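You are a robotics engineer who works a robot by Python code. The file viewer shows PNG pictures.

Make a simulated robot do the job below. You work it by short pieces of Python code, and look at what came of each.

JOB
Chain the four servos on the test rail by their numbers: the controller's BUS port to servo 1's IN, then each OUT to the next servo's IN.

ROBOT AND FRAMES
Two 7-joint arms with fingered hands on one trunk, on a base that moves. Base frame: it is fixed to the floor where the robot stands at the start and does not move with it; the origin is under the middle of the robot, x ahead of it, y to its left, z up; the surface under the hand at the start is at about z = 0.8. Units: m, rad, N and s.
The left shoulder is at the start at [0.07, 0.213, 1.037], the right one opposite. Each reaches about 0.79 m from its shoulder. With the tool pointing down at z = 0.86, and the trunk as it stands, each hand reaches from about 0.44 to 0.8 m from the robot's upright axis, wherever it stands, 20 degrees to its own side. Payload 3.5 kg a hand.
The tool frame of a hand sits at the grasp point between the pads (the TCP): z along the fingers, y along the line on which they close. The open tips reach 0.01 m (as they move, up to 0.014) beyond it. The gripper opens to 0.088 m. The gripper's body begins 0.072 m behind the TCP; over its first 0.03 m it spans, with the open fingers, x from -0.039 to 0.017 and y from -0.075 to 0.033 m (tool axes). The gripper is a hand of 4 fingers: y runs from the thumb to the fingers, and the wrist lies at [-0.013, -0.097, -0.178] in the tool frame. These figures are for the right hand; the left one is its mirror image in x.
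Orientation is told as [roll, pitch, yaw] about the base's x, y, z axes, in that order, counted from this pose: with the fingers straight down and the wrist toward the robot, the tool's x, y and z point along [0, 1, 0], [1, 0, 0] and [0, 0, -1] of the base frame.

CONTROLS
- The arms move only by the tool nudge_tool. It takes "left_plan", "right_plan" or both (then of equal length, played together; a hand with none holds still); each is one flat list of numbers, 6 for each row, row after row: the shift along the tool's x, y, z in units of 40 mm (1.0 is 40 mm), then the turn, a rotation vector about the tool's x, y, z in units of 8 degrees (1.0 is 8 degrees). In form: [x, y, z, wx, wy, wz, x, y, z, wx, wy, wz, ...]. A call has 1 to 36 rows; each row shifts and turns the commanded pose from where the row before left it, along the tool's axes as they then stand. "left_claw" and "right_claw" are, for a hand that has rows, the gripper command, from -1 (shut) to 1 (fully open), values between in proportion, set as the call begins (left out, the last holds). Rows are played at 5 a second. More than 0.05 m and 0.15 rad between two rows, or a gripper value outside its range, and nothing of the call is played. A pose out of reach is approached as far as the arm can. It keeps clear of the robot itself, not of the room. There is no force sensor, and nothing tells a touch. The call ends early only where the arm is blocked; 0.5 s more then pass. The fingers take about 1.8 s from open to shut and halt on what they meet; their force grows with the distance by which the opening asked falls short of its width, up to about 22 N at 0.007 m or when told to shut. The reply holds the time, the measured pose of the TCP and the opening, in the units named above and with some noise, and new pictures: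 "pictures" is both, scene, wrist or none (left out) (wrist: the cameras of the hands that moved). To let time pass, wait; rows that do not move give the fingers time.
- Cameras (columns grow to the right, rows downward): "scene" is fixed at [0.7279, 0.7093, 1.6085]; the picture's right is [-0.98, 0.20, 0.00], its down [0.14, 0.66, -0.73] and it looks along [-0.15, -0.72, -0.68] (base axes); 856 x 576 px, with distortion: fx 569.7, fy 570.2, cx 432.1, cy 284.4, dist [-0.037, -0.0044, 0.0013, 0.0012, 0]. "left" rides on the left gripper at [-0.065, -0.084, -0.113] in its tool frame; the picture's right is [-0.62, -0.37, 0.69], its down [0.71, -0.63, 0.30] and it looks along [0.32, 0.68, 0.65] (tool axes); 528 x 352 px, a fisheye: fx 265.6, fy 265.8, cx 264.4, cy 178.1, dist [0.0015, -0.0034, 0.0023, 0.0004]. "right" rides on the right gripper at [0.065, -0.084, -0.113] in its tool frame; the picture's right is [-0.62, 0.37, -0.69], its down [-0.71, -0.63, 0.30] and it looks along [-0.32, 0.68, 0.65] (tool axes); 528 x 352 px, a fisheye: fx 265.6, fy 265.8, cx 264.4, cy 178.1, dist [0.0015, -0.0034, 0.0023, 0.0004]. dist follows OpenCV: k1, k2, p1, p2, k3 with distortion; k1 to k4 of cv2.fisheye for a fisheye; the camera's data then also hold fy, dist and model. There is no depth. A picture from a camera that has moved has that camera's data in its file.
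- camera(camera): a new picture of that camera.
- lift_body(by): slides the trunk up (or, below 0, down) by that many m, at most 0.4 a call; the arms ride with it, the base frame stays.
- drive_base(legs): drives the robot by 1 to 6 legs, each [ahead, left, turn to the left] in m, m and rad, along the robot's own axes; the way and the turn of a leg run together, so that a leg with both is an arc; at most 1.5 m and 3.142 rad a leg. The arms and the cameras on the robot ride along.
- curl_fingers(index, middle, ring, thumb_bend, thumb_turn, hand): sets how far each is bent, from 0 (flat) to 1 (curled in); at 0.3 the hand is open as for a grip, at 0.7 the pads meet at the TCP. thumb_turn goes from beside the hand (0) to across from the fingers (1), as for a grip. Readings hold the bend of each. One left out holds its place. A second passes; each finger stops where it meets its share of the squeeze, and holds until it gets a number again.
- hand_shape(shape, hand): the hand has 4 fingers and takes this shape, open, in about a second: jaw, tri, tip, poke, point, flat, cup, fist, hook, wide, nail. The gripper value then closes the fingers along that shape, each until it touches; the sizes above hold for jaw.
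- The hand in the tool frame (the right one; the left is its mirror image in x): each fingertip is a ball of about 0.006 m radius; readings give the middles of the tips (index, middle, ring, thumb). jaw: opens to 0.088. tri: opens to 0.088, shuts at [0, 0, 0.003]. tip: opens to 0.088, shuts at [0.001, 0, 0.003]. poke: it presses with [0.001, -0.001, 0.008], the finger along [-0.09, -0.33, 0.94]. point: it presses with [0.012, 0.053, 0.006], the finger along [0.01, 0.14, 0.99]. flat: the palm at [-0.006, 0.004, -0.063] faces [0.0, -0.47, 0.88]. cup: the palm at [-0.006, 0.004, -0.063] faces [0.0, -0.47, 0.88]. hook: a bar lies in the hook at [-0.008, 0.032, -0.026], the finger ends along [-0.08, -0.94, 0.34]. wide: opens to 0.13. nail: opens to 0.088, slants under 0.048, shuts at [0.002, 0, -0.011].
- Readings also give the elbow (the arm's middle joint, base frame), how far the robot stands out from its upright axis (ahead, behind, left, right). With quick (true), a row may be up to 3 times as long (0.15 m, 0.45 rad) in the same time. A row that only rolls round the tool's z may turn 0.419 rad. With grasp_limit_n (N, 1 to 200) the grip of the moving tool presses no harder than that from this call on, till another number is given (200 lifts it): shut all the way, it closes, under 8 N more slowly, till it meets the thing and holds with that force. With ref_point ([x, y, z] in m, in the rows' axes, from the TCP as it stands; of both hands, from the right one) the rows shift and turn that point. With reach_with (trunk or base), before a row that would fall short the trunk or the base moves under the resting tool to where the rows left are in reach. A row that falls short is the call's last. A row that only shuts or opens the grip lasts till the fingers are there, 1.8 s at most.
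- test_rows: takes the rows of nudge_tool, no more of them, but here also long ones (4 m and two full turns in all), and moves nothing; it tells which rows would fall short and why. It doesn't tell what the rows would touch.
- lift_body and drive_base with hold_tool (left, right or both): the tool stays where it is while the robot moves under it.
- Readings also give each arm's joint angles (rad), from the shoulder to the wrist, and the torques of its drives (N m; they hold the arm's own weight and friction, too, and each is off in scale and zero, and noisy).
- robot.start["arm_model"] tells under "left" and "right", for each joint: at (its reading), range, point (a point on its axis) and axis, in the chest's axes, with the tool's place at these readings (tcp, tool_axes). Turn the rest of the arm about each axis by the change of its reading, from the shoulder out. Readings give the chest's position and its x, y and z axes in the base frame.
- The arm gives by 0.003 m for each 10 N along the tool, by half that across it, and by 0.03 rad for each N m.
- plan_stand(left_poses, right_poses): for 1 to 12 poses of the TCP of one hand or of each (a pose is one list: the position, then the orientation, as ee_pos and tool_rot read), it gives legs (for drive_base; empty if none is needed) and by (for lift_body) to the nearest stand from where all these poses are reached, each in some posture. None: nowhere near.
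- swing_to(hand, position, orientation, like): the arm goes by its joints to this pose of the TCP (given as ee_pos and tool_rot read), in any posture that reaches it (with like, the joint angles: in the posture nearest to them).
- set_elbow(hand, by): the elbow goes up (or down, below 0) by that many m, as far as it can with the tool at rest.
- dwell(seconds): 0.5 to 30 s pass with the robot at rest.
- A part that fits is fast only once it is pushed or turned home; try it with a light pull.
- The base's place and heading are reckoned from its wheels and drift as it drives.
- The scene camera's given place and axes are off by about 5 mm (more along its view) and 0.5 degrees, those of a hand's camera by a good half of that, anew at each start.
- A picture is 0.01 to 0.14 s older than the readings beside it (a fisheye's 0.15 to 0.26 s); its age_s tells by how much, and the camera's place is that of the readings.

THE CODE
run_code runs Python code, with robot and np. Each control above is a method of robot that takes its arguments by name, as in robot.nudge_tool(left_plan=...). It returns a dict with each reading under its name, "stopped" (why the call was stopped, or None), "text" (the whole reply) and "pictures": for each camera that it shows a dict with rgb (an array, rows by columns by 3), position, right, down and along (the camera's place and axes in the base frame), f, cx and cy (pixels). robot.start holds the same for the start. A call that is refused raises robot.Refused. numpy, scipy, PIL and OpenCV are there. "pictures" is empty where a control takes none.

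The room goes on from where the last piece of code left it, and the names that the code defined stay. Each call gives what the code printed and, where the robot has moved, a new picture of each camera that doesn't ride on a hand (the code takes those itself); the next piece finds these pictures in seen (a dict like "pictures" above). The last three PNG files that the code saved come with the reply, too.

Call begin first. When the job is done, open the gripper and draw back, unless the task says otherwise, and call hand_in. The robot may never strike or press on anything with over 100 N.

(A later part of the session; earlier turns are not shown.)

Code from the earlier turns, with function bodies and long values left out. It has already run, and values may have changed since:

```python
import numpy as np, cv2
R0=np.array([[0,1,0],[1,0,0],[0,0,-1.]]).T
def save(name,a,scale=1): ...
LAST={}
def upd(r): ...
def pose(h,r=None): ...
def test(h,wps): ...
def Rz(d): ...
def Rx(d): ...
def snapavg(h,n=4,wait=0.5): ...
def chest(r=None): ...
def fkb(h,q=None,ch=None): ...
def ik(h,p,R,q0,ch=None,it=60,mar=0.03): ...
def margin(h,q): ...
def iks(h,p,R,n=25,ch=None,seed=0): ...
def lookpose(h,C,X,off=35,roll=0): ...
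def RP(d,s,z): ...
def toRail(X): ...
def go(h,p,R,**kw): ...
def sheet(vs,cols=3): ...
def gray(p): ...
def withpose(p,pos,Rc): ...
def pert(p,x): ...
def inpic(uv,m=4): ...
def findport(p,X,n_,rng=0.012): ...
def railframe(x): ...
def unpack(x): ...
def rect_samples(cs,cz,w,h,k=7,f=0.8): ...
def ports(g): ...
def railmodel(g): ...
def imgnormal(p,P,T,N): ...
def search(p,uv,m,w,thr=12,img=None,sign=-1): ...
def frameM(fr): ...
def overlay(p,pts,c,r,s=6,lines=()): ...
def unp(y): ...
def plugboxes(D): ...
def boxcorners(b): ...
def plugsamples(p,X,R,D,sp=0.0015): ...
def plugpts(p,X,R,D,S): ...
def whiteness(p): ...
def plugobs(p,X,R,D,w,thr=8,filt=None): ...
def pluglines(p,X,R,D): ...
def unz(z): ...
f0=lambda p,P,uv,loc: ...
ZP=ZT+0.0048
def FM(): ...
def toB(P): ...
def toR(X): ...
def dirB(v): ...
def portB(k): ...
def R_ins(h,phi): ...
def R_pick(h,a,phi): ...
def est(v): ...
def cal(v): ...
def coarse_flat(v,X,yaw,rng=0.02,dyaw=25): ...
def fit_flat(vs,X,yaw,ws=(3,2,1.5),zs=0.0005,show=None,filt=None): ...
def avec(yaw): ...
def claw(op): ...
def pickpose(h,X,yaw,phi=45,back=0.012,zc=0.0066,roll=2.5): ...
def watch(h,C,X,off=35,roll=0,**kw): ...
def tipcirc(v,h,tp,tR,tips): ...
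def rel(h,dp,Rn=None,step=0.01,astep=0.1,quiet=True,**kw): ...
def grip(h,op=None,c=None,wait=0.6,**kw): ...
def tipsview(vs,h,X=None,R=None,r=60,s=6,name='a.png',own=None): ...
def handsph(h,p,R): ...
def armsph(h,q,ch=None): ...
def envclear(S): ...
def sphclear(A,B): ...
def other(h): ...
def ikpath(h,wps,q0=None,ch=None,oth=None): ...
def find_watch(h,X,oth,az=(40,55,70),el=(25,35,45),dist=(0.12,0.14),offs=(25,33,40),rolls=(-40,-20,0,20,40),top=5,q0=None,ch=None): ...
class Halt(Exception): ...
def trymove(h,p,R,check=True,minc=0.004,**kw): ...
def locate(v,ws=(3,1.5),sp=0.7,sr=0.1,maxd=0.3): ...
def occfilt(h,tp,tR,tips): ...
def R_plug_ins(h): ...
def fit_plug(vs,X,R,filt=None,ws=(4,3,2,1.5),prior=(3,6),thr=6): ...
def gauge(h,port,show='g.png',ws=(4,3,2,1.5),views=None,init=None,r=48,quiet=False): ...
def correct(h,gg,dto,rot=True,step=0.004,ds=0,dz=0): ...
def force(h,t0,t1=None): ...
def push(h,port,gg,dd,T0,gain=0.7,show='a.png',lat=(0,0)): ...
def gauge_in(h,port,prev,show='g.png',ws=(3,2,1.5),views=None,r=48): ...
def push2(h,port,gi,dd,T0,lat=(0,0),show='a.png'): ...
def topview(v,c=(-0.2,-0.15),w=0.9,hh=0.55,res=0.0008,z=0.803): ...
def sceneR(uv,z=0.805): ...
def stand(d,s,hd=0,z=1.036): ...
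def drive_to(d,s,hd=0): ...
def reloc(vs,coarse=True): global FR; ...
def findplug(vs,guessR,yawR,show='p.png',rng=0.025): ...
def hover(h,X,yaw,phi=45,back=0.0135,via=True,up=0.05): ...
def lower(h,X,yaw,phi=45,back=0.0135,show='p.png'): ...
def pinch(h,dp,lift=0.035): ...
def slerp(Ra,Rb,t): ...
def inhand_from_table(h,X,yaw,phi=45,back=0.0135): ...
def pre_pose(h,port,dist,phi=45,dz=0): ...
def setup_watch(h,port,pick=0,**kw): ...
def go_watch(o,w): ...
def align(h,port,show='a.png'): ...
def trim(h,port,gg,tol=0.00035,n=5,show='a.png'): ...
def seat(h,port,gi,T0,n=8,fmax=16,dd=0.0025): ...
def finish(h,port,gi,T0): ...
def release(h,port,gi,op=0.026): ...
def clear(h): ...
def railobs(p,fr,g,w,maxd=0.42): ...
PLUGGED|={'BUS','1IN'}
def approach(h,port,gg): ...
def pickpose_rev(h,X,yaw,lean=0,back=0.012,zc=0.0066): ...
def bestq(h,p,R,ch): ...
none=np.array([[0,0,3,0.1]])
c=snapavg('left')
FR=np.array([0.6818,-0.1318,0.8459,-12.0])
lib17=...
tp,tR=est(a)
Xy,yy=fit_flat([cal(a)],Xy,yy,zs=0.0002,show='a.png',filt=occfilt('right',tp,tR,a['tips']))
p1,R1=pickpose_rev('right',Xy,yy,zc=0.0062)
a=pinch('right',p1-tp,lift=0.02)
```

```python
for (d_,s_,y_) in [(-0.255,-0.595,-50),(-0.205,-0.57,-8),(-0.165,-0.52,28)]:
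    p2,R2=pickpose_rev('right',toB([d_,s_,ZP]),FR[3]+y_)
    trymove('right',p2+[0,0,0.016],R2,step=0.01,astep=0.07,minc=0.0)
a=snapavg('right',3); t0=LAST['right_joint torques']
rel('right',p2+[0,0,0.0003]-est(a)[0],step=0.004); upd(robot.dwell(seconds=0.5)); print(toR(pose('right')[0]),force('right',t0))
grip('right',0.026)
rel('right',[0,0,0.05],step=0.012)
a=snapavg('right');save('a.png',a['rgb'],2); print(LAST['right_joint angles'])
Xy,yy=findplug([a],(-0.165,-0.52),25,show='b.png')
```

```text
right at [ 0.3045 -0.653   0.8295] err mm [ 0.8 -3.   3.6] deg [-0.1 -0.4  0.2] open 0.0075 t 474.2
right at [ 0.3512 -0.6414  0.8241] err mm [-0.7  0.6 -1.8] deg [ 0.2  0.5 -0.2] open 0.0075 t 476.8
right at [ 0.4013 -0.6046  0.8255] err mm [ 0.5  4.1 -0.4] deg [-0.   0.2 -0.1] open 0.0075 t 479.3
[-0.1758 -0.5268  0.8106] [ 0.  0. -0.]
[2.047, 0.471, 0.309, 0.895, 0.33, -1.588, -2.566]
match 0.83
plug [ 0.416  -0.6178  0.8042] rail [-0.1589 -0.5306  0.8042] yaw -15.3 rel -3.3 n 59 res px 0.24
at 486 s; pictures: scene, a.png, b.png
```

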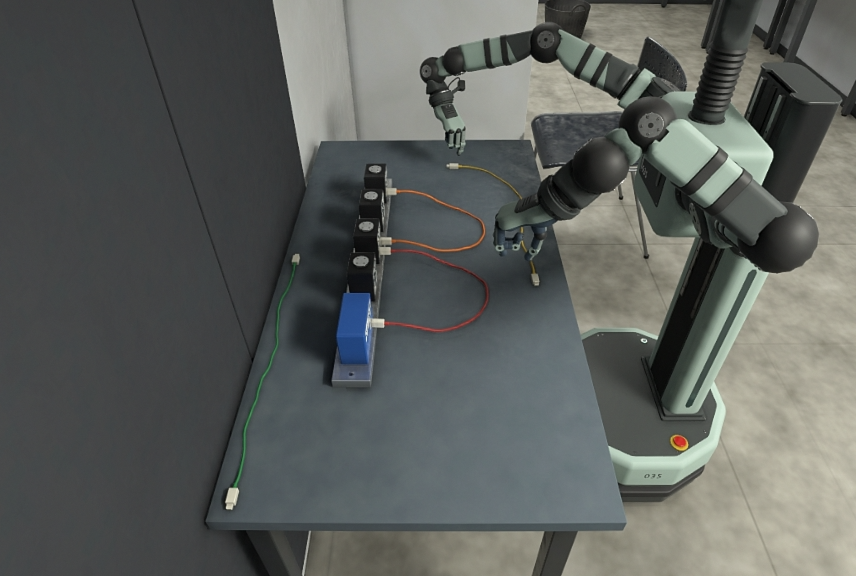

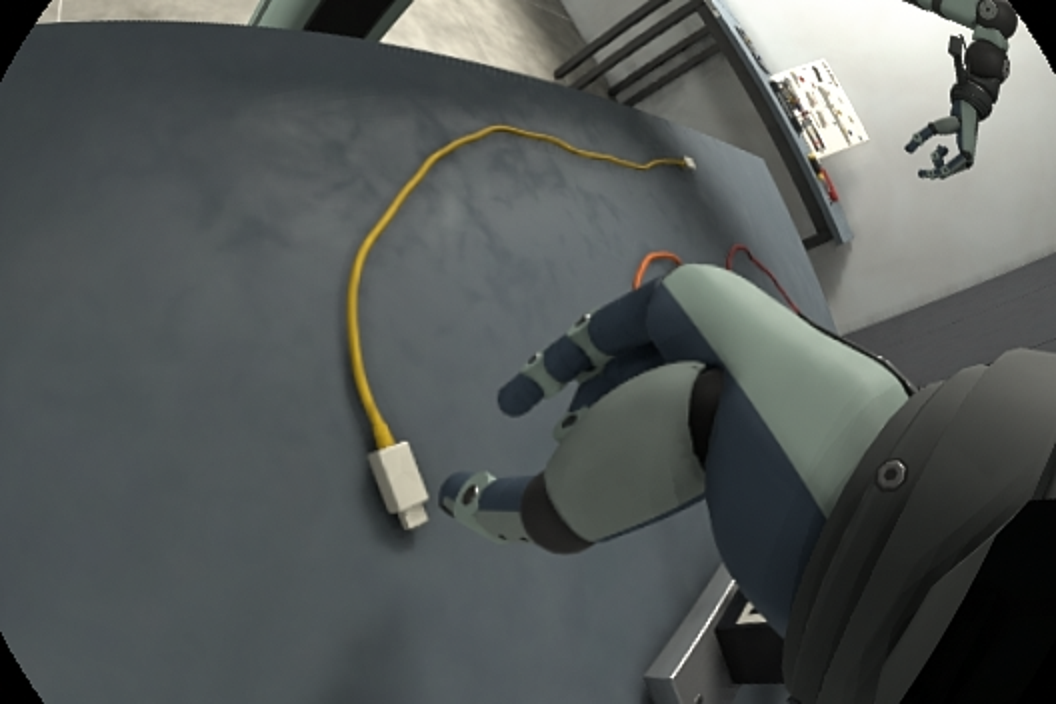

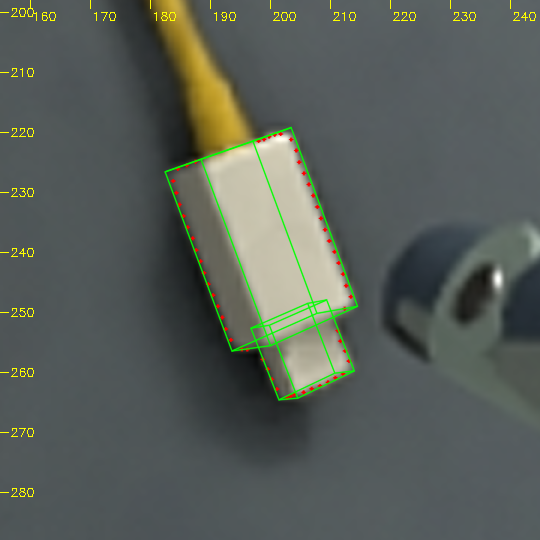

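```python
p3,R3=pickpose('right',Xy,yy,roll=1)
pm=p3+[0,0,0.12]
print(test('right',[(pm,Rz(10)@R0),(pm,R3),(p3,R3)]))
for st in [(-0.705,-0.205,0),(-0.7,-0.1,0),(-0.7,-0.15,-20),(-0.66,-0.1,-15)]:
    ch=stand(*st); print(st,bestq('right',p3,R3,ch),bestq('right',portB('2OUT')-dirB([.014,0,0]),R_ins('right',45),ch))
```

```text
every row is in reach
right fingertips at the last pose, as now bent (base frame): [[0.396, -0.634, 0.806], [0.367, -0.603, 0.83], [0.355, -0.596, 0.826], [0.407, -0.596, 0.805]]
(-0.705, -0.205, 0) (0.26, [2.2, -0.1, 0.1, 2.0, 0.8, 0.3, 2.1]) (1.11, [1.7, 0.7, 1.0, 1.3, 0.2, -0.3, 1.7])
(-0.7, -0.1, 0) (0.13, [2.1, -0.3, -0.5, 2.0, 0.2, 0.4, 2.1]) (1.11, [1.8, 0.8, 0.8, 1.1, 0.0, -0.6, 1.7])
(-0.7, -0.15, -20) (0.26, [2.1, -0.1, 0.4, 1.7, 0.9, 0.3, 1.7]) (0.5, [1.6, 0.1, 1.1, 0.6, 0.2, -0.7, 1.6])
(-0.66, -0.1, -15) (0.29, [2.2, -0.1, 0.0, 1.9, 0.6, 0.4, 1.8]) (0.93, [1.7, 0.5, 1.1, 1.0, 0.2, -0.6, 1.5])
at 486 s; pictures: scene
```

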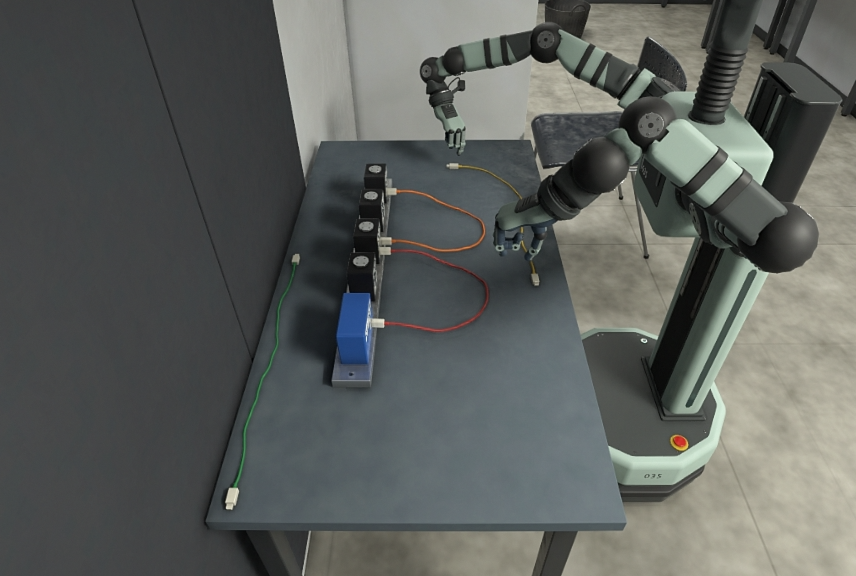

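```python
trymove('right',pm,Rz(10)@R0,right_claw=claw(0.024))
trymove('right',pm+dirB([0,-0.03,0]),R3)
a1=snapavg('right',3)
trymove('right',p3+dirB([0,-0.03,0.05]),R3)
a=snapavg('right',3); print(LAST['right_joint angles'],LAST['right_elbow'])
Xy,yy=fit_flat([cal(a1),cal(a)],Xy,yy,show='b.png',ws=(5,3,2,1.5))
hover('right',Xy,yy,via=False,up=0.035,back=0.012)
dp,X2,y2=lower('right',Xy,yy,show='a.png',back=0.012)
```

```text
right at [ 0.3986 -0.6157  0.9313] err mm [-3.3 -1.1  2.5] deg [-0.1 -0.3 -0.1] open 0.0261 t 489.4
right at [ 0.3968 -0.642   0.9273] err mm [ 1.1  2.  -1.5] deg [-0.4  0.1  0.2] open 0.0261 t 493.5
right at [ 0.3953 -0.6459  0.8588] err mm [-0.4 -1.9 -0. ] deg [-0.   0.1 -0.3] open 0.0261 t 495.1
[2.306, 0.333, 0.393, 2.033, 1.203, 0.426, 1.815] [0.1709, -0.5417, 1.2014]
plug [ 0.4171 -0.6186  0.8046] rail [-0.1577 -0.5312  0.8046] yaw -15.6 rel -3.6 n 122 res px 0.29
right at [ 0.4016 -0.6159  0.8436] err mm [-1.3 -0.5 -0.2] deg [0.2 0.  0.3] open 0.0261 t 496.5
plug [ 0.4162 -0.6176  0.8048] rail [-0.1588 -0.5304  0.8048] yaw -15.3 rel -3.3 n 38 res px 0.17
to go [ -1.7   0.7 -12.9]
at 498 s; pictures: scene, b.png, a.png
```

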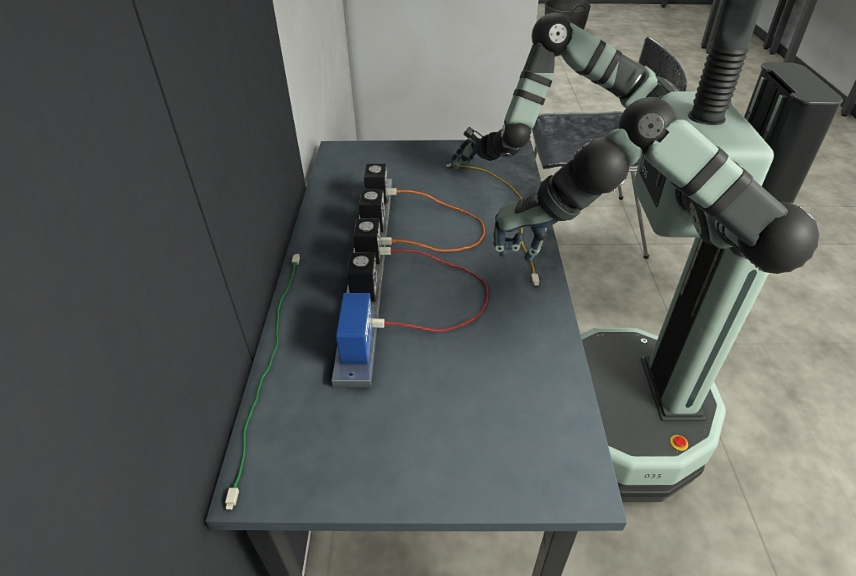

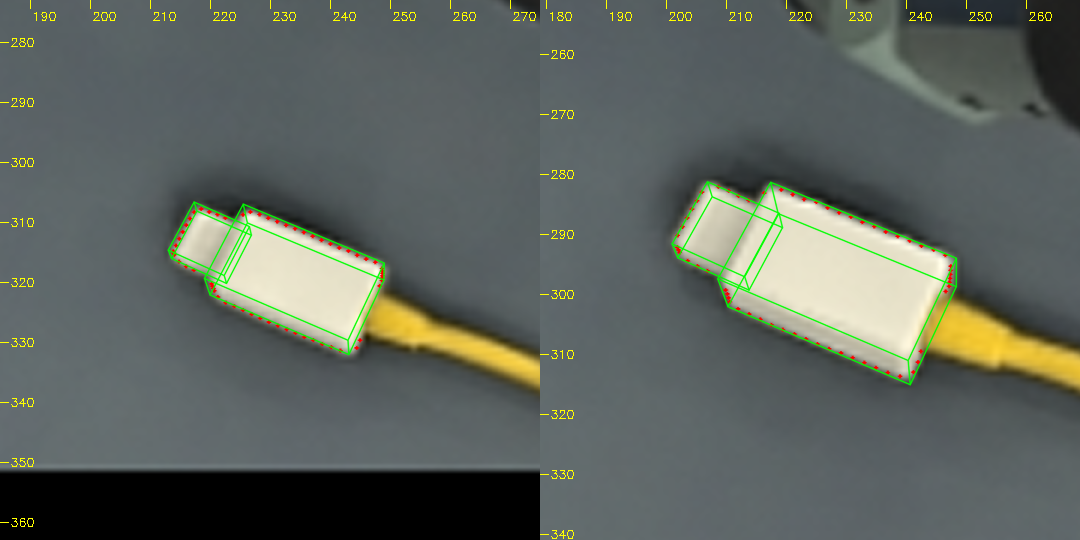

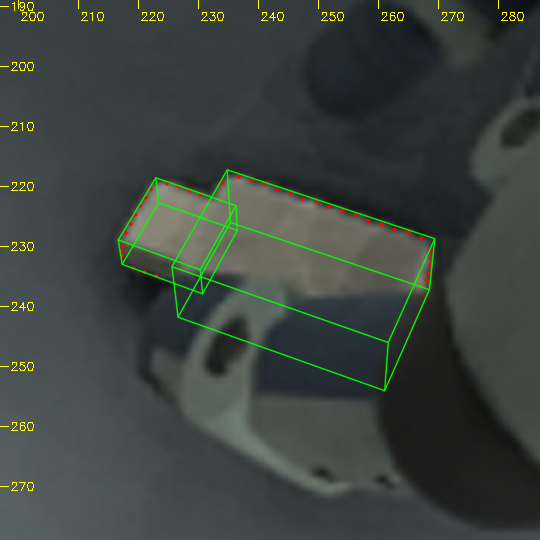

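```python
a=pinch('right',dp+[0,0,0.0008],lift=0.03)
inhand_from_table('right',X2,y2,back=0.0125)
Rp=pose('right')[1]; p,Ri=pre_pose('right','2OUT',0.04)
print(test('right',[(toB([-0.14,-0.47,0.885]),slerp(Rp,Ri,0.6)),(p+dirB([-0.015,-0.005,0.03]),Ri)]))
```

```text
down [-0.1734 -0.5282  0.8096] force [ 1.  -0.2 -3.1]
open 0.0096 [0.0012, 0.0111, 0.0028] [0.0009, -0.0101, 0.0023]
open 0.0095 [-0.0001, 0.0105, 0.003] [0.0006, -0.0107, 0.0024]
every row is in reach
right fingertips at the last pose, as now bent (base frame): [[0.533, -0.494, 0.865], [0.485, -0.517, 0.878], [0.472, -0.509, 0.88], [0.532, -0.495, 0.887]]
at 506 s; pictures: scene, q.png
```

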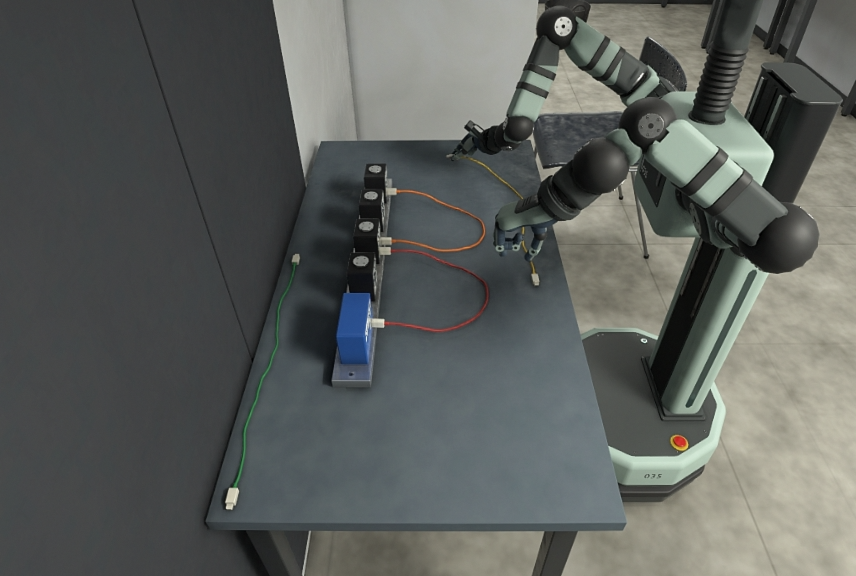

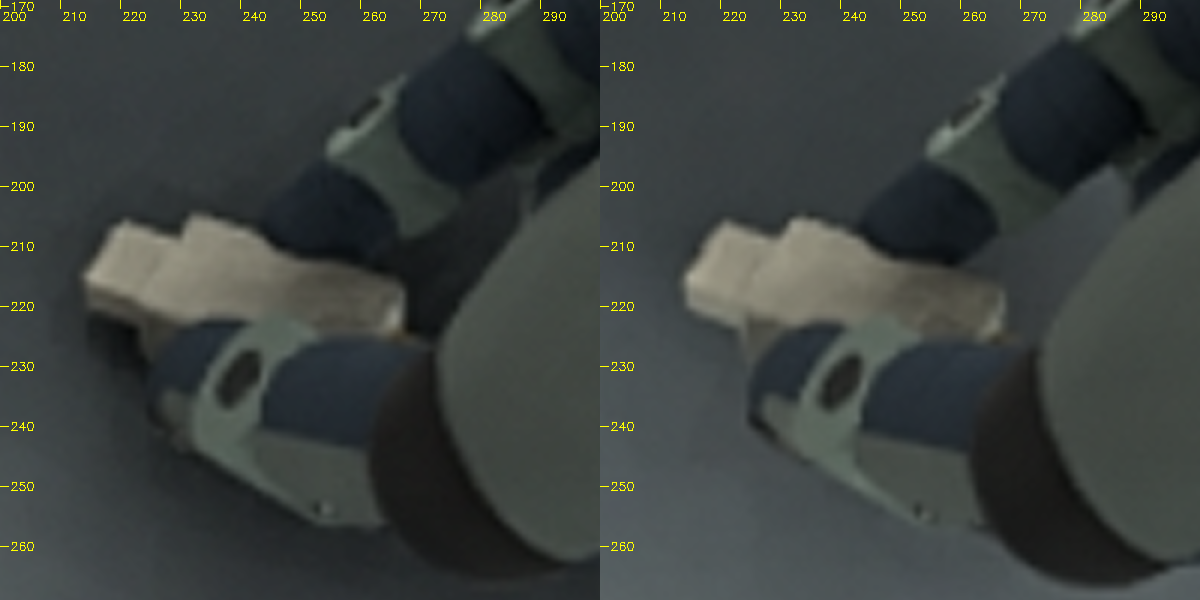

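```python
trymove('right',toB([-0.15,-0.48,0.885]),slerp(Rp,Ri,0.6),step=0.012,astep=0.08)
trymove('right',toB([-0.11,-0.42,0.89]),Ri,step=0.012,astep=0.08)
x,y,t=LAST['robot x, y, heading']; v=Rz(-np.degrees(t))@(toB([-0.675,-0.31,0])-[x,y,0]); print(v)
r=upd(robot.drive_base(legs=[[float(v[0]),float(v[1]),0]],hold_tool='right')); print(r['stopped'],toR(r['right_ee_pos']),toR([*r['robot x, y, heading'][:2],0]))
a=snapavg('right');c=snapavg('left')
save('a.png',np.hstack([c['rgb'],a['rgb']]),1.7)
reloc([a,c])
```

```text
right at [ 0.4318 -0.5689  0.885 ] err mm [-3.5  1.2  0. ] deg [0.2 0.2 0.1] open 0.0097 t 508.8
right at [ 0.488  -0.5195  0.8905] err mm [1.1 0.3 0.5] deg [-0.1 -0.1  0. ] open 0.0097 t 511.1
[ 0.032  -0.1043  0.    ]
None [-0.1097 -0.4167  0.8896] [-0.6782 -0.3125  0.    ]
coarse 5 0.4
rail [  0.6804  -0.1284   0.8459 -11.8939] change [-1.38  3.35  0.    0.11] [238, 209] res 0.17 [[-0.4, 0.2, -0.1], [0.2, -0.0, -0.3]]
at 515 s; pictures: scene, a.png
```

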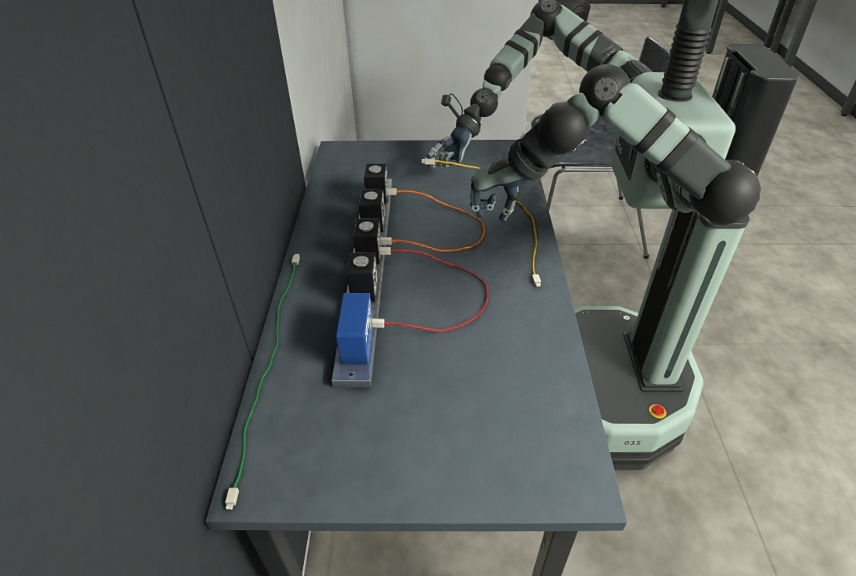

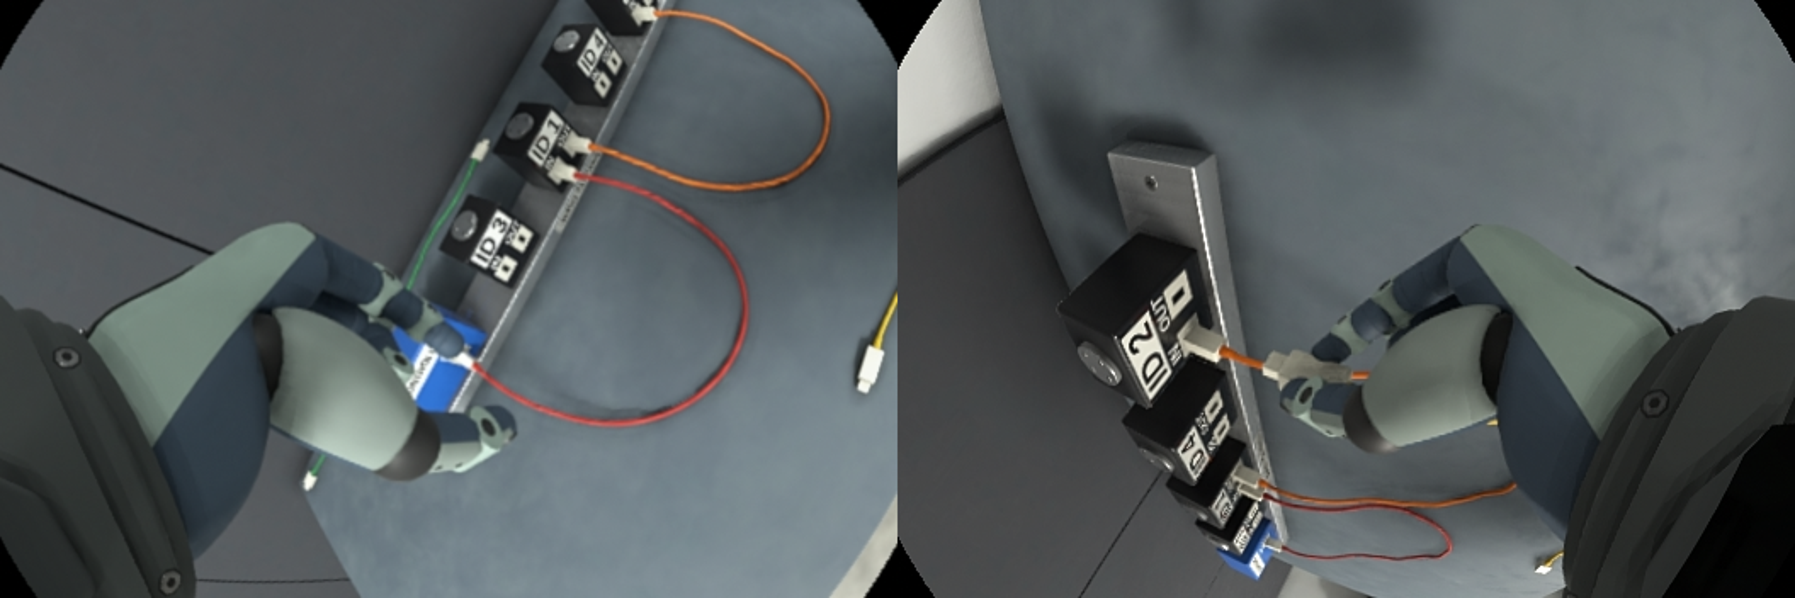

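```python
p,Ri=pre_pose('right','2OUT',0.034)
trymove('right',p+dirB([-0.012,-0.01,0.02]),Ri,step=0.012)
trymove('right',p,Ri,step=0.01)
ow=setup_watch('right','2OUT',top=8)
w=[o for o in ow if o[1][:2]==(55,35)] or ow
w=w[0]; print(w[1])
trymove('left',toB([-0.15,-0.18,1.04]),slerp(pose('left')[1],w[3],0.7),left_claw=-0.85)
go_watch('left',w)
gg=gauge('right','2OUT',show='a.png',ws=(7,5,4,3,2,1.5))
a,c=gg['views'];save('b.png',np.hstack([a['rgb'],c['rgb']]),1.7)
```

```text
right at [ 0.5408 -0.5     0.8655] err mm [ 0.9 -0.1  0.5] deg [ 0.1 -0.1 -0.1] open 0.0097 t 516.5
right at [ 0.5529 -0.4928  0.8426] err mm [-0.8 -0.2 -2.4] deg [ 0.   0.1 -0.1] open 0.0097 t 517.7
(70, 25, 0.12, 40, 20) [-0.003 -0.42   0.933] [ 1.53  0.03  1.2   0.5  -0.41 -0.95 -2.31] 0.02 0.033
(55, 25, 0.12, 40, 20) [ 0.007 -0.416  0.933] [ 1.67  0.18  1.07  0.95 -0.35 -0.42 -2.31] 0.02 0.039
(70, 35, 0.14, 40, 20) [-0.004 -0.418  0.936] [ 1.63  0.    1.14  0.49 -0.22 -1.   -2.32] 0.026 0.035
(40, 25, 0.12, 40, 20) [ 0.017 -0.409  0.933] [ 1.75  0.2   1.01  1.17 -0.27  0.   -2.27] 0.019 0.043
(70, 25, 0.14, 40, 20) [-0.009 -0.402  0.942] [ 1.58  0.13  1.17  0.67 -0.42 -0.89 -2.3 ] 0.026 0.037
(55, 25, 0.14, 40, 0) [ 0.024 -0.38   0.938] [ 1.65  0.26  1.09  0.99 -0.37 -0.33 -2.02] 0.02 0.058
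(55, 35, 0.14, 40, 20) [ 0.006 -0.414  0.936] [ 1.76  0.14  1.07  0.92 -0.15 -0.5  -2.26] 0.024 0.041
(55, 25, 0.14, 40, 20) [-0.003 -0.401  0.942] [ 1.71  0.26  1.06  1.08 -0.34 -0.38 -2.33] 0.025 0.04
(55, 35, 0.14, 40, 20)
left at [ 0.497  -0.2756  1.0395] err mm [ 0.5 -1.9 -0.5] deg [ 0.   0.  -0.1] open 0.0075 t 520.4
left at [ 0.5897 -0.4908  0.9839] err mm [-0.3  1.  -2.2] deg [0.1 0.4 0.2] open 0.0075 t 523.5
left at [ 0.6008 -0.5359  0.9391] err mm [-0.5 -0.8  3. ] deg [ 0.1 -0.2  0. ] open 0.0075 t 525.3
tip d,s,z mm [-26.94  -0.15  -2.67] front [-34.64  -0.13  -2.72] roll,pitch,yaw [ 0.9 -0.4 -0.2] | n [34, 49] res 0.26 | loc 146 0.13 95 0.09 | inhand [ 6.7  0.6 14.1] tq [14.6, -0.95, 6.11, -1.72, -1.1, 0.15, -0.1]
at 526 s; pictures: scene, a.png, b.png
```

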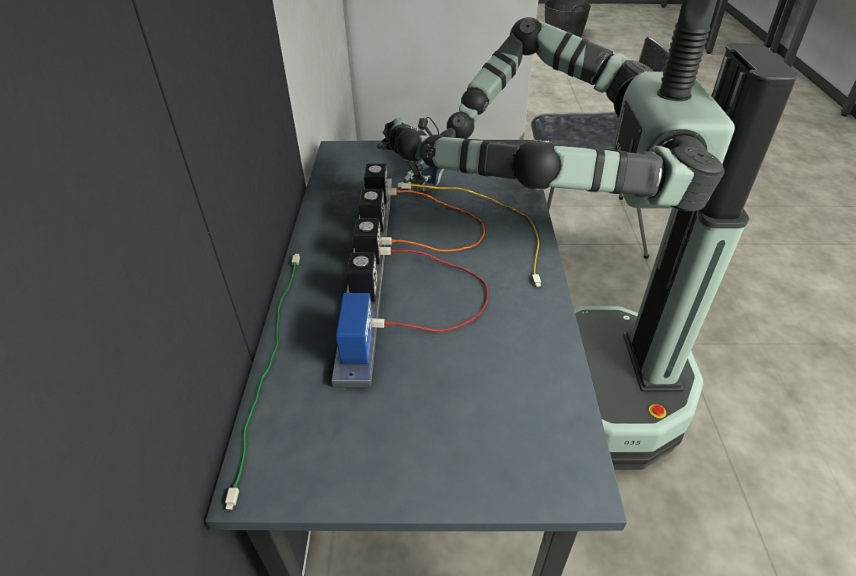

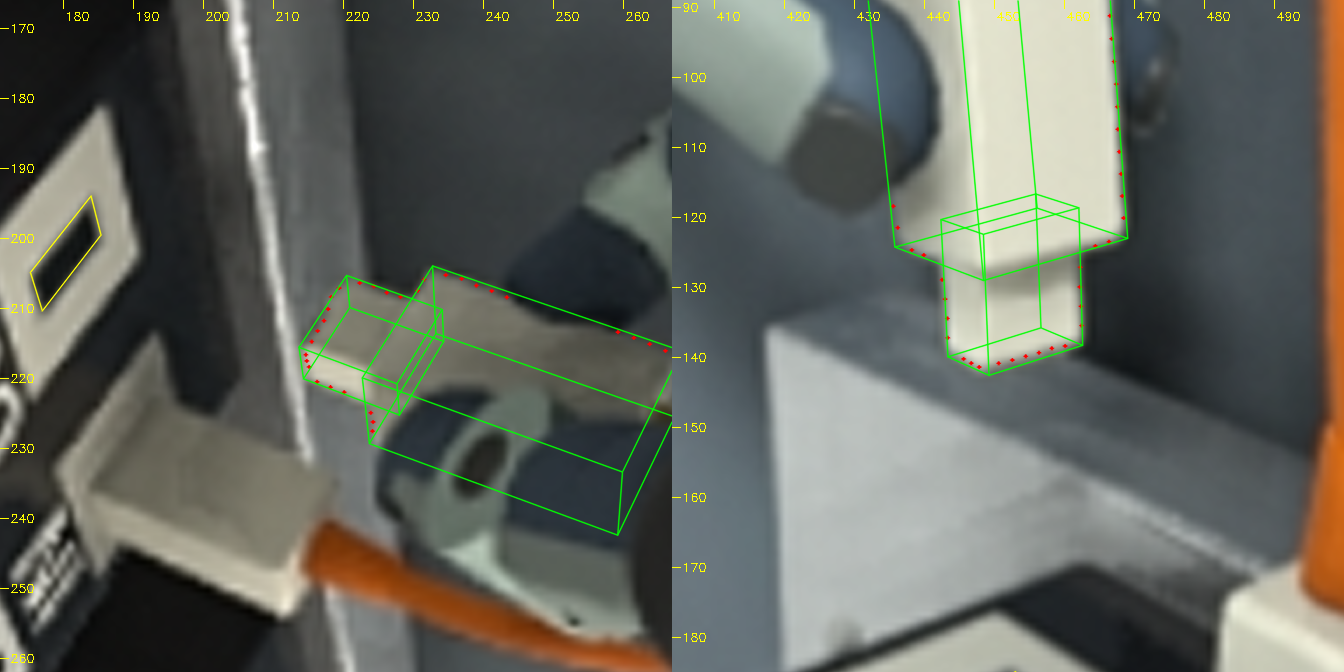

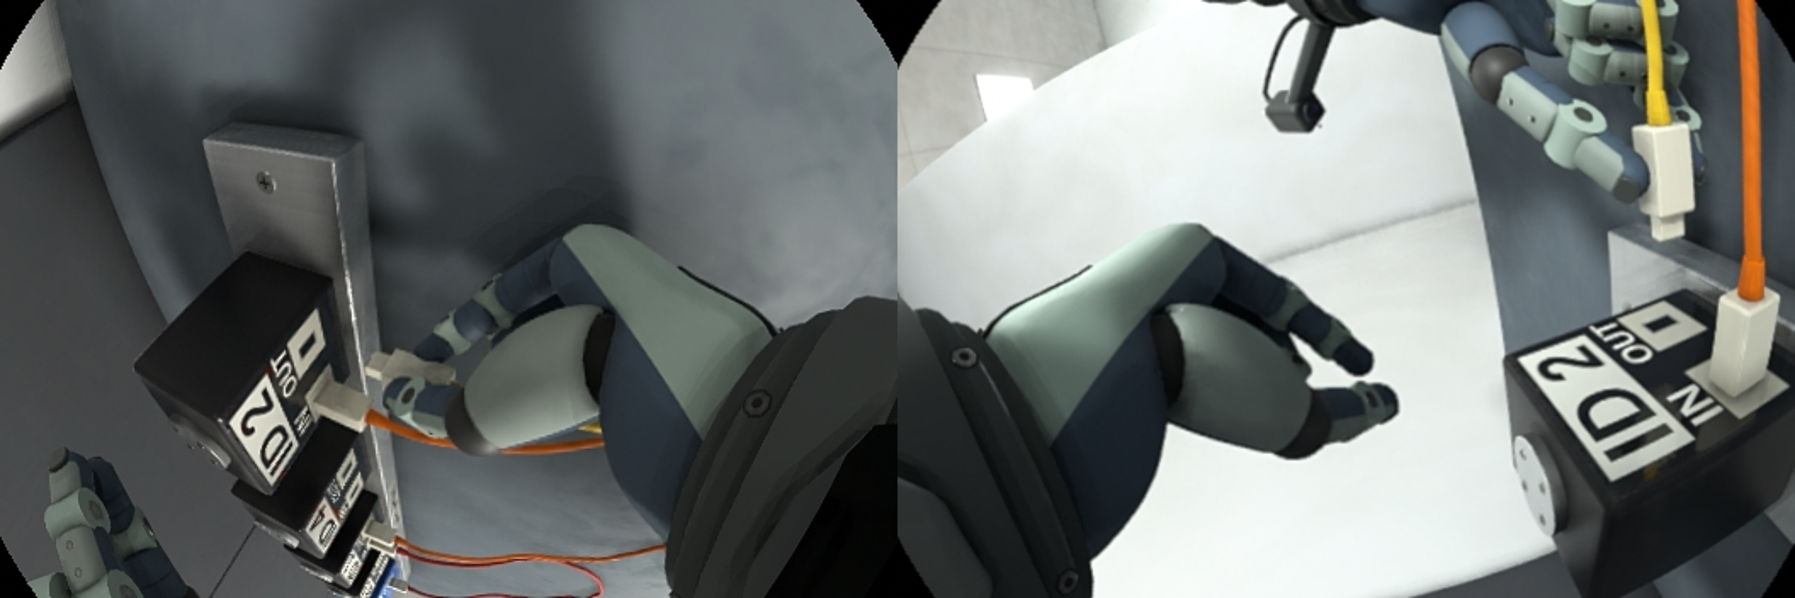

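```python
gg,gi,T0=approach('right','2OUT',gg)
```

```text
tip d,s,z mm [-11.8    0.11   1.13] front [-19.5    0.12   1.07] roll,pitch,yaw [ 1.4 -0.4 -0.1] | n [31, 43] res 0.25 | loc 148 0.14 95 0.09 | inhand [ 6.2  0.4 14.1] tq [14.95, -0.31, 6.08, -2.08, -1.07, 0.18, -0.09]
tip d,s,z mm [-7.43 -0.01  0.48] front [-15.13  -0.01   0.33] roll,pitch,yaw [ 0.9 -1.1 -0.1] | n [30, 44] res 0.27 | loc 149 0.16 92 0.09 | inhand [ 6.2  0.1 13.9] tq [15.09, -0.74, 6.04, -2.08, -1.08, 0.16, -0.09]
tip d,s,z mm [-1.78  1.19  0.4 ] front [-9.48  1.17  0.28] roll,pitch,yaw [ 1.1 -0.9  0.1] | n [30, 44] res 0.22 | loc 143 0.21 88 0.07 | inhand [ 6.3 -0.  13.9] tq [15.1, -0.91, 6.03, -2.21, -1.09, 0.17, -0.11]
tip d,s,z mm [-1.68  0.68  0.48] front [-9.37  0.65  0.36] roll,pitch,yaw [ 1.9 -0.9  0.3] | n [30, 43] res 0.23 | loc 143 0.17 88 0.08 | inhand [ 6.4  0.1 13.9] tq [15.39, -0.38, 6.05, -2.24, -1.08, 0.17, -0.09]
tip d,s,z mm [-1.03 -0.3  -0.03] front [-8.73 -0.27  0.09] roll,pitch,yaw [ 3.4  0.9 -0.3] | n [19, 35] res 0.15 | loc 144 0.21 88 0.08 | inhand [ 6.7  0.9 14.4] tq [15.31, -0.58, 6.04, -2.18, -1.09, 0.17, -0.09]
at 533 s; pictures: scene, p.png, a.png
```

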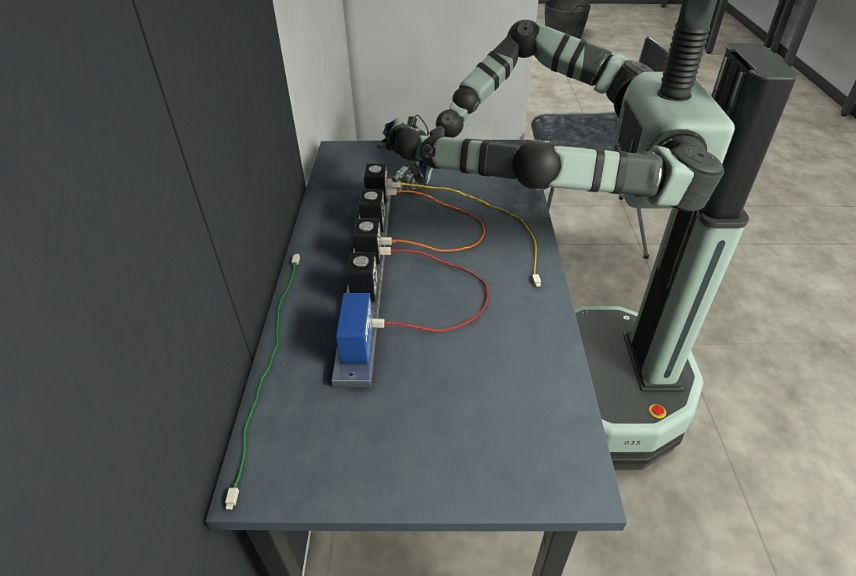

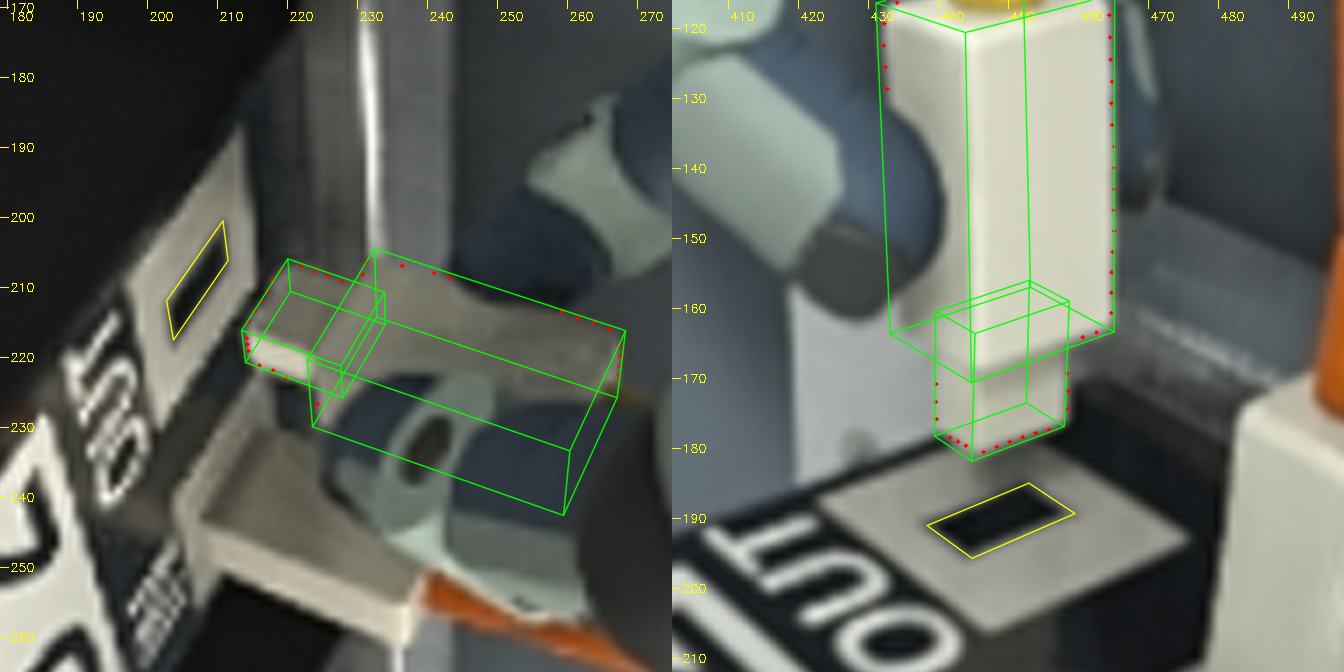

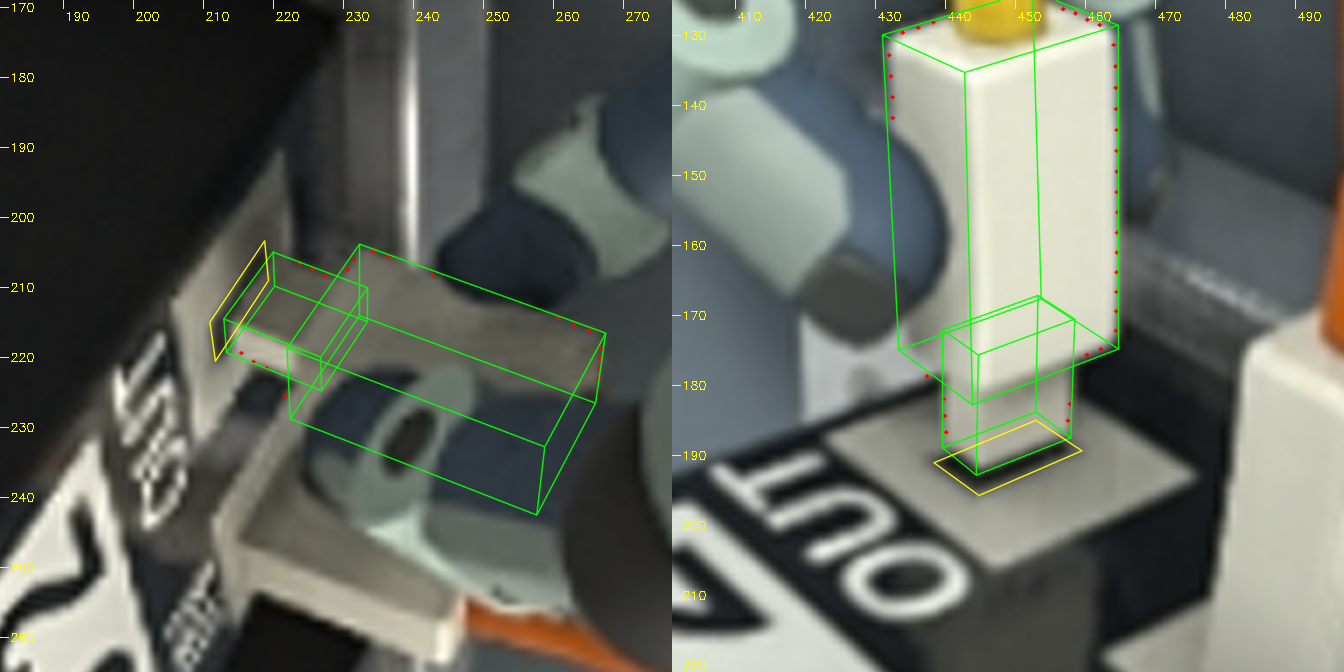

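```python
gi=dict(gg); gi['tip']=np.array([0.0005,0,0])
gi=push2('right','2OUT',gi,0.004,T0,lat=(0.0001,0),show='b.png')
if gi['gap']<0.0071 and np.abs(gi['rv']).max()<4:
    gi=seat('right','2OUT',gi,T0)
```

```text
gap mm 6.44 s,z [-0.09  0.06] roll,pitch,yaw [-1.1 -3.7 -0.2] | n 34 score 27 | loc 84 0.09 | inhand [ 6.8  0.9 14.1] tq [15.72, -1.02, 6.4, -2.45, -1.3, 0.3, -0.08]
   force [ 1.8  1.2 -0.2] tips [0.0005, 0.0112, 0.0035] [0.0002, -0.0101, 0.0025]
gap mm 6.14 s,z [-0.11  0.09] roll,pitch,yaw [-1.7 -3.8 -1.9] | n 34 score 26 | loc 85 0.09 | inhand [ 6.1  1.4 12.5] tq [16.83, -0.66, 7.09, -3.86, -1.66, 0.75, -0.07]
   force [4.3 1.3 1.1] tips [0.0008, 0.0112, 0.0031] [-0.001, -0.0085, 0.0021]
gap mm 5.73 s,z [-0.11  0.1 ] roll,pitch,yaw [-2.3 -5.  -1.6] | n 32 score 25 | loc 85 0.09 | inhand [ 5.8  0.1 13.4] tq [17.39, -0.47, 7.19, -4.91, -1.65, 1.08, -0.02]
   force [6.5 1.2 0.9] tips [-0.0001, 0.0115, 0.0026] [-0.0001, -0.0087, 0.0019]
gap mm 4.54 s,z [-0.1  0.1] roll,pitch,yaw [-1.3 -1.   0.2] | n 28 score 24 | loc 84 0.09 | inhand [ 6.   1.5 12.3] tq [17.79, -0.07, 7.49, -5.82, -1.88, 1.48, -0.01]
   force [8.9 1.5 1.4] tips [-0.0001, 0.0115, 0.0026] [-0.0001, -0.0087, 0.0019]
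gap mm 4.02 s,z [-0.05  0.06] roll,pitch,yaw [-1.2 -1.   0. ] | n 28 score 26 | loc 83 0.09 | inhand [ 4.3  0.4 13.1] tq [18.31, 0.0, 7.8, -6.62, -2.05, 1.77, 0.02]
   force [11.   1.8  1.6] tips [-0.0001, 0.0115, 0.0026] [0.0006, -0.0079, 0.0015]
gap mm 0.71 s,z [-0.11  0.11] roll,pitch,yaw [-1.5 -0.1  1.2] | n 24 score 19 | loc 73 0.07 | inhand [ 4.8  1.6 12.7] tq [18.1, 0.06, 7.44, -6.54, -1.89, 1.68, 0.02]
   force [10.1  1.3  1.5] tips [-0.0001, 0.0115, 0.0026] [0.0006, -0.0079, 0.0015]
at 542 s; pictures: scene, b.png, a.png
```

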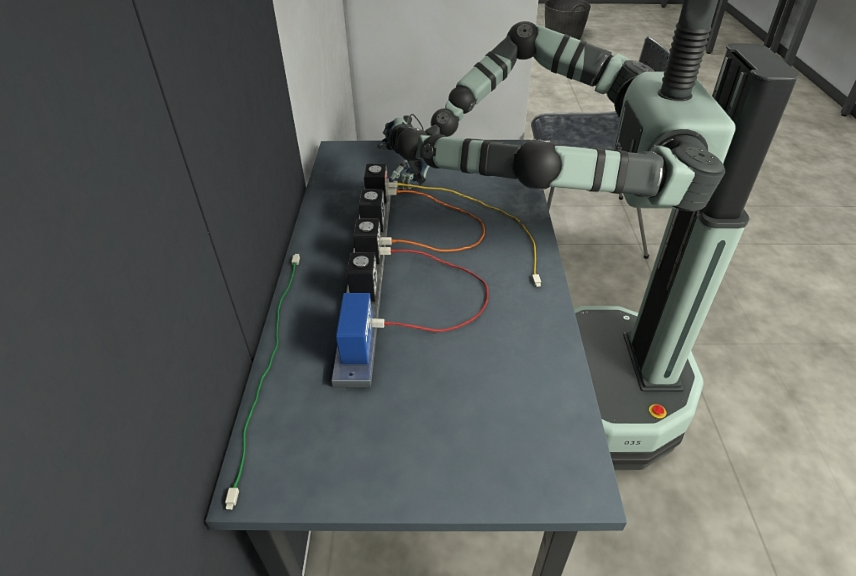

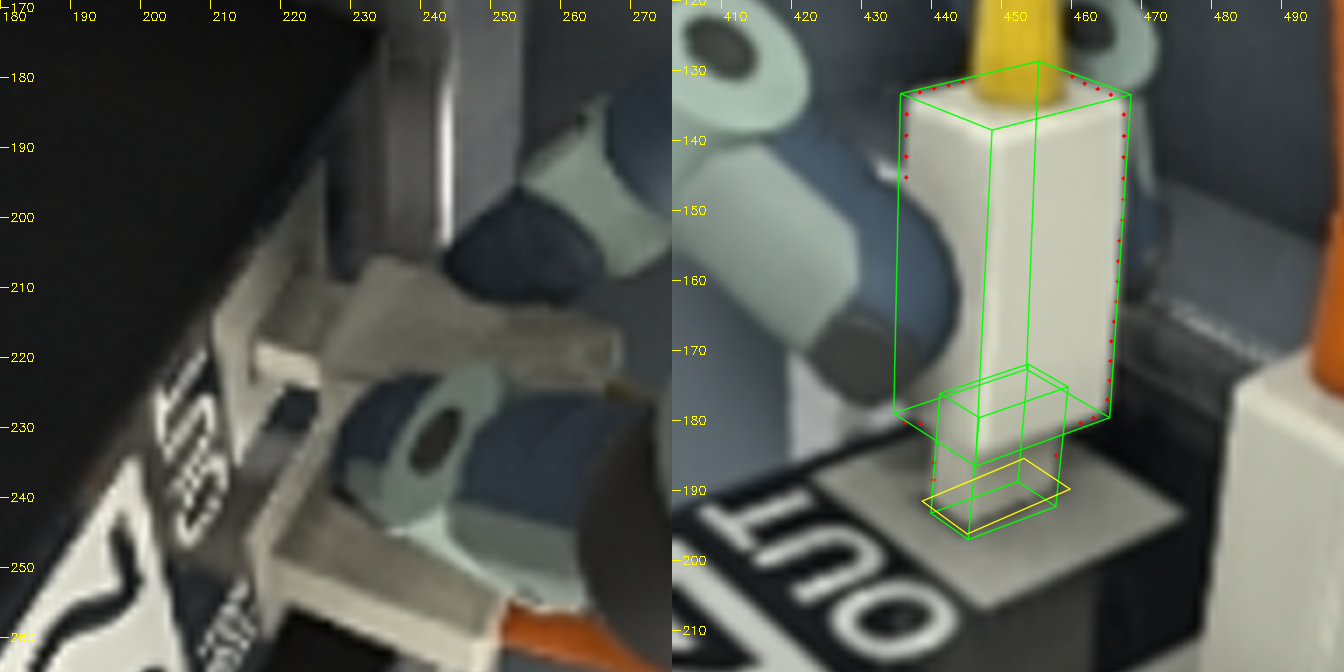

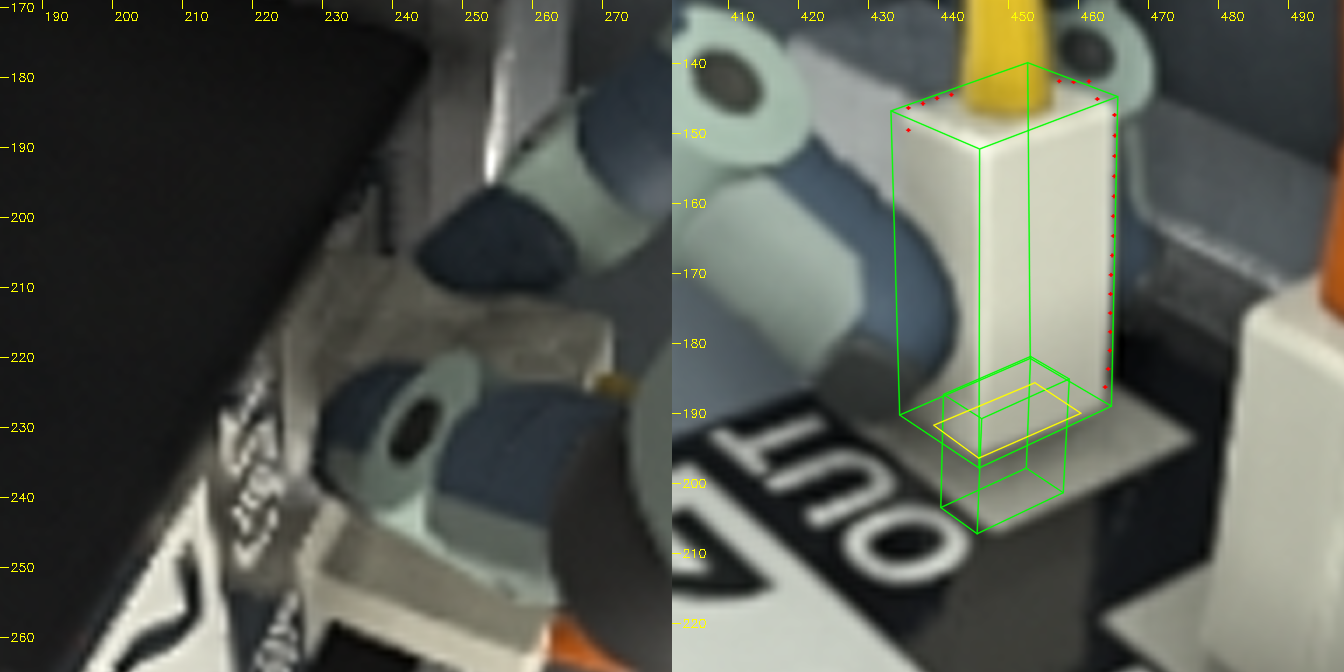

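```python
gi=finish('right','2OUT',gi,T0)
if gi['gap']<0.0008:
    gi=release('right','2OUT',gi); PLUGGED.add('2OUT')
```

```text
gap mm 0.53 s,z [-0.04  0.04] roll,pitch,yaw [-0.6 -0.4 -1. ] | n 23 score 21 | loc 72 0.07 | inhand [ 4.9  1.  12.4] tq [18.71, 0.41, 7.69, -7.31, -2.03, 2.04, 0.02]
   force [12.   1.2  2. ] tips [-0.0001, 0.0115, 0.0026] [-0.0002, -0.0081, 0.002]
gap mm 0.11 s,z [-0.13  0.13] roll,pitch,yaw [ 0.6 -0.   1.4] | n 24 score 21 | loc 73 0.07 | inhand [ 5.7  0.9 13.6] tq [17.38, 0.43, 6.72, -5.1, -1.5, 1.23, -0.01]
   force [ 5.8 -0.5  1.6] tips [-0.0001, 0.0115, 0.0026] [0.0016, -0.0092, 0.0025]
gap mm -0.15 s,z [-0.17  0.18] roll,pitch,yaw [-0.2  1.2  3.2] | n 24 score 17 | loc 73 0.07 | inhand [ 5.5  1.5 13. ] tq [16.3, 0.63, 6.29, -3.48, -1.22, 0.61, -0.04]
   force [ 0.7 -1.8  1.9] tips [-0.0001, 0.011, 0.0035] [0.0024, -0.0094, 0.0022]
gap mm -0.02 s,z [-0.15  0.16] roll,pitch,yaw [0.2 1.4 2. ] | n 24 score 17 | loc 74 0.07 | inhand [ 6.4  1.1 13.5] tq [16.14, -0.43, 6.31, -2.41, -1.21, 0.27, -0.11]
   force [-0.3 -0.6  1.1] tips [0.0022, 0.0105, 0.0038] [0.0006, -0.0109, 0.0023]
gap mm -0.18 s,z [-0.14  0.15] roll,pitch,yaw [-1.1  3.   2. ] | n 21 score 11 | loc 73 0.06 | inhand [ 6.4  1.1 14.7] tq [15.59, -0.48, 6.03, -0.87, -1.1, -0.34, -0.15]
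   force [-5.4 -1.6  1.9] tips [0.0007, 0.0101, 0.0037] [0.0006, -0.0109, 0.0023]
gap mm 0.21 s,z [-0.16  0.17] roll,pitch,yaw [0.1 1.3 1.8] | n 22 score 19 | loc 75 0.07 | inhand [ 5.3  0.6 14.3] tq [16.45, 0.41, 6.37, -3.39, -1.27, 0.62, -0.09]
   force [ 0.9 -1.5  1.9] tips [0.0019, 0.0112, 0.0035] [0.0007, -0.01, 0.0017]
gap mm 0.15 s,z [-0.18  0.19] roll,pitch,yaw [-2.4 -0.4  1.9] | n 37 score 28 | loc 76 0.07 | inhand [-4.8 31.  43.8] tq [14.3, -1.47, 6.12, -2.32, -1.06, 0.15, -0.09]
at 556 s; pictures: scene, a.png, b.png
```

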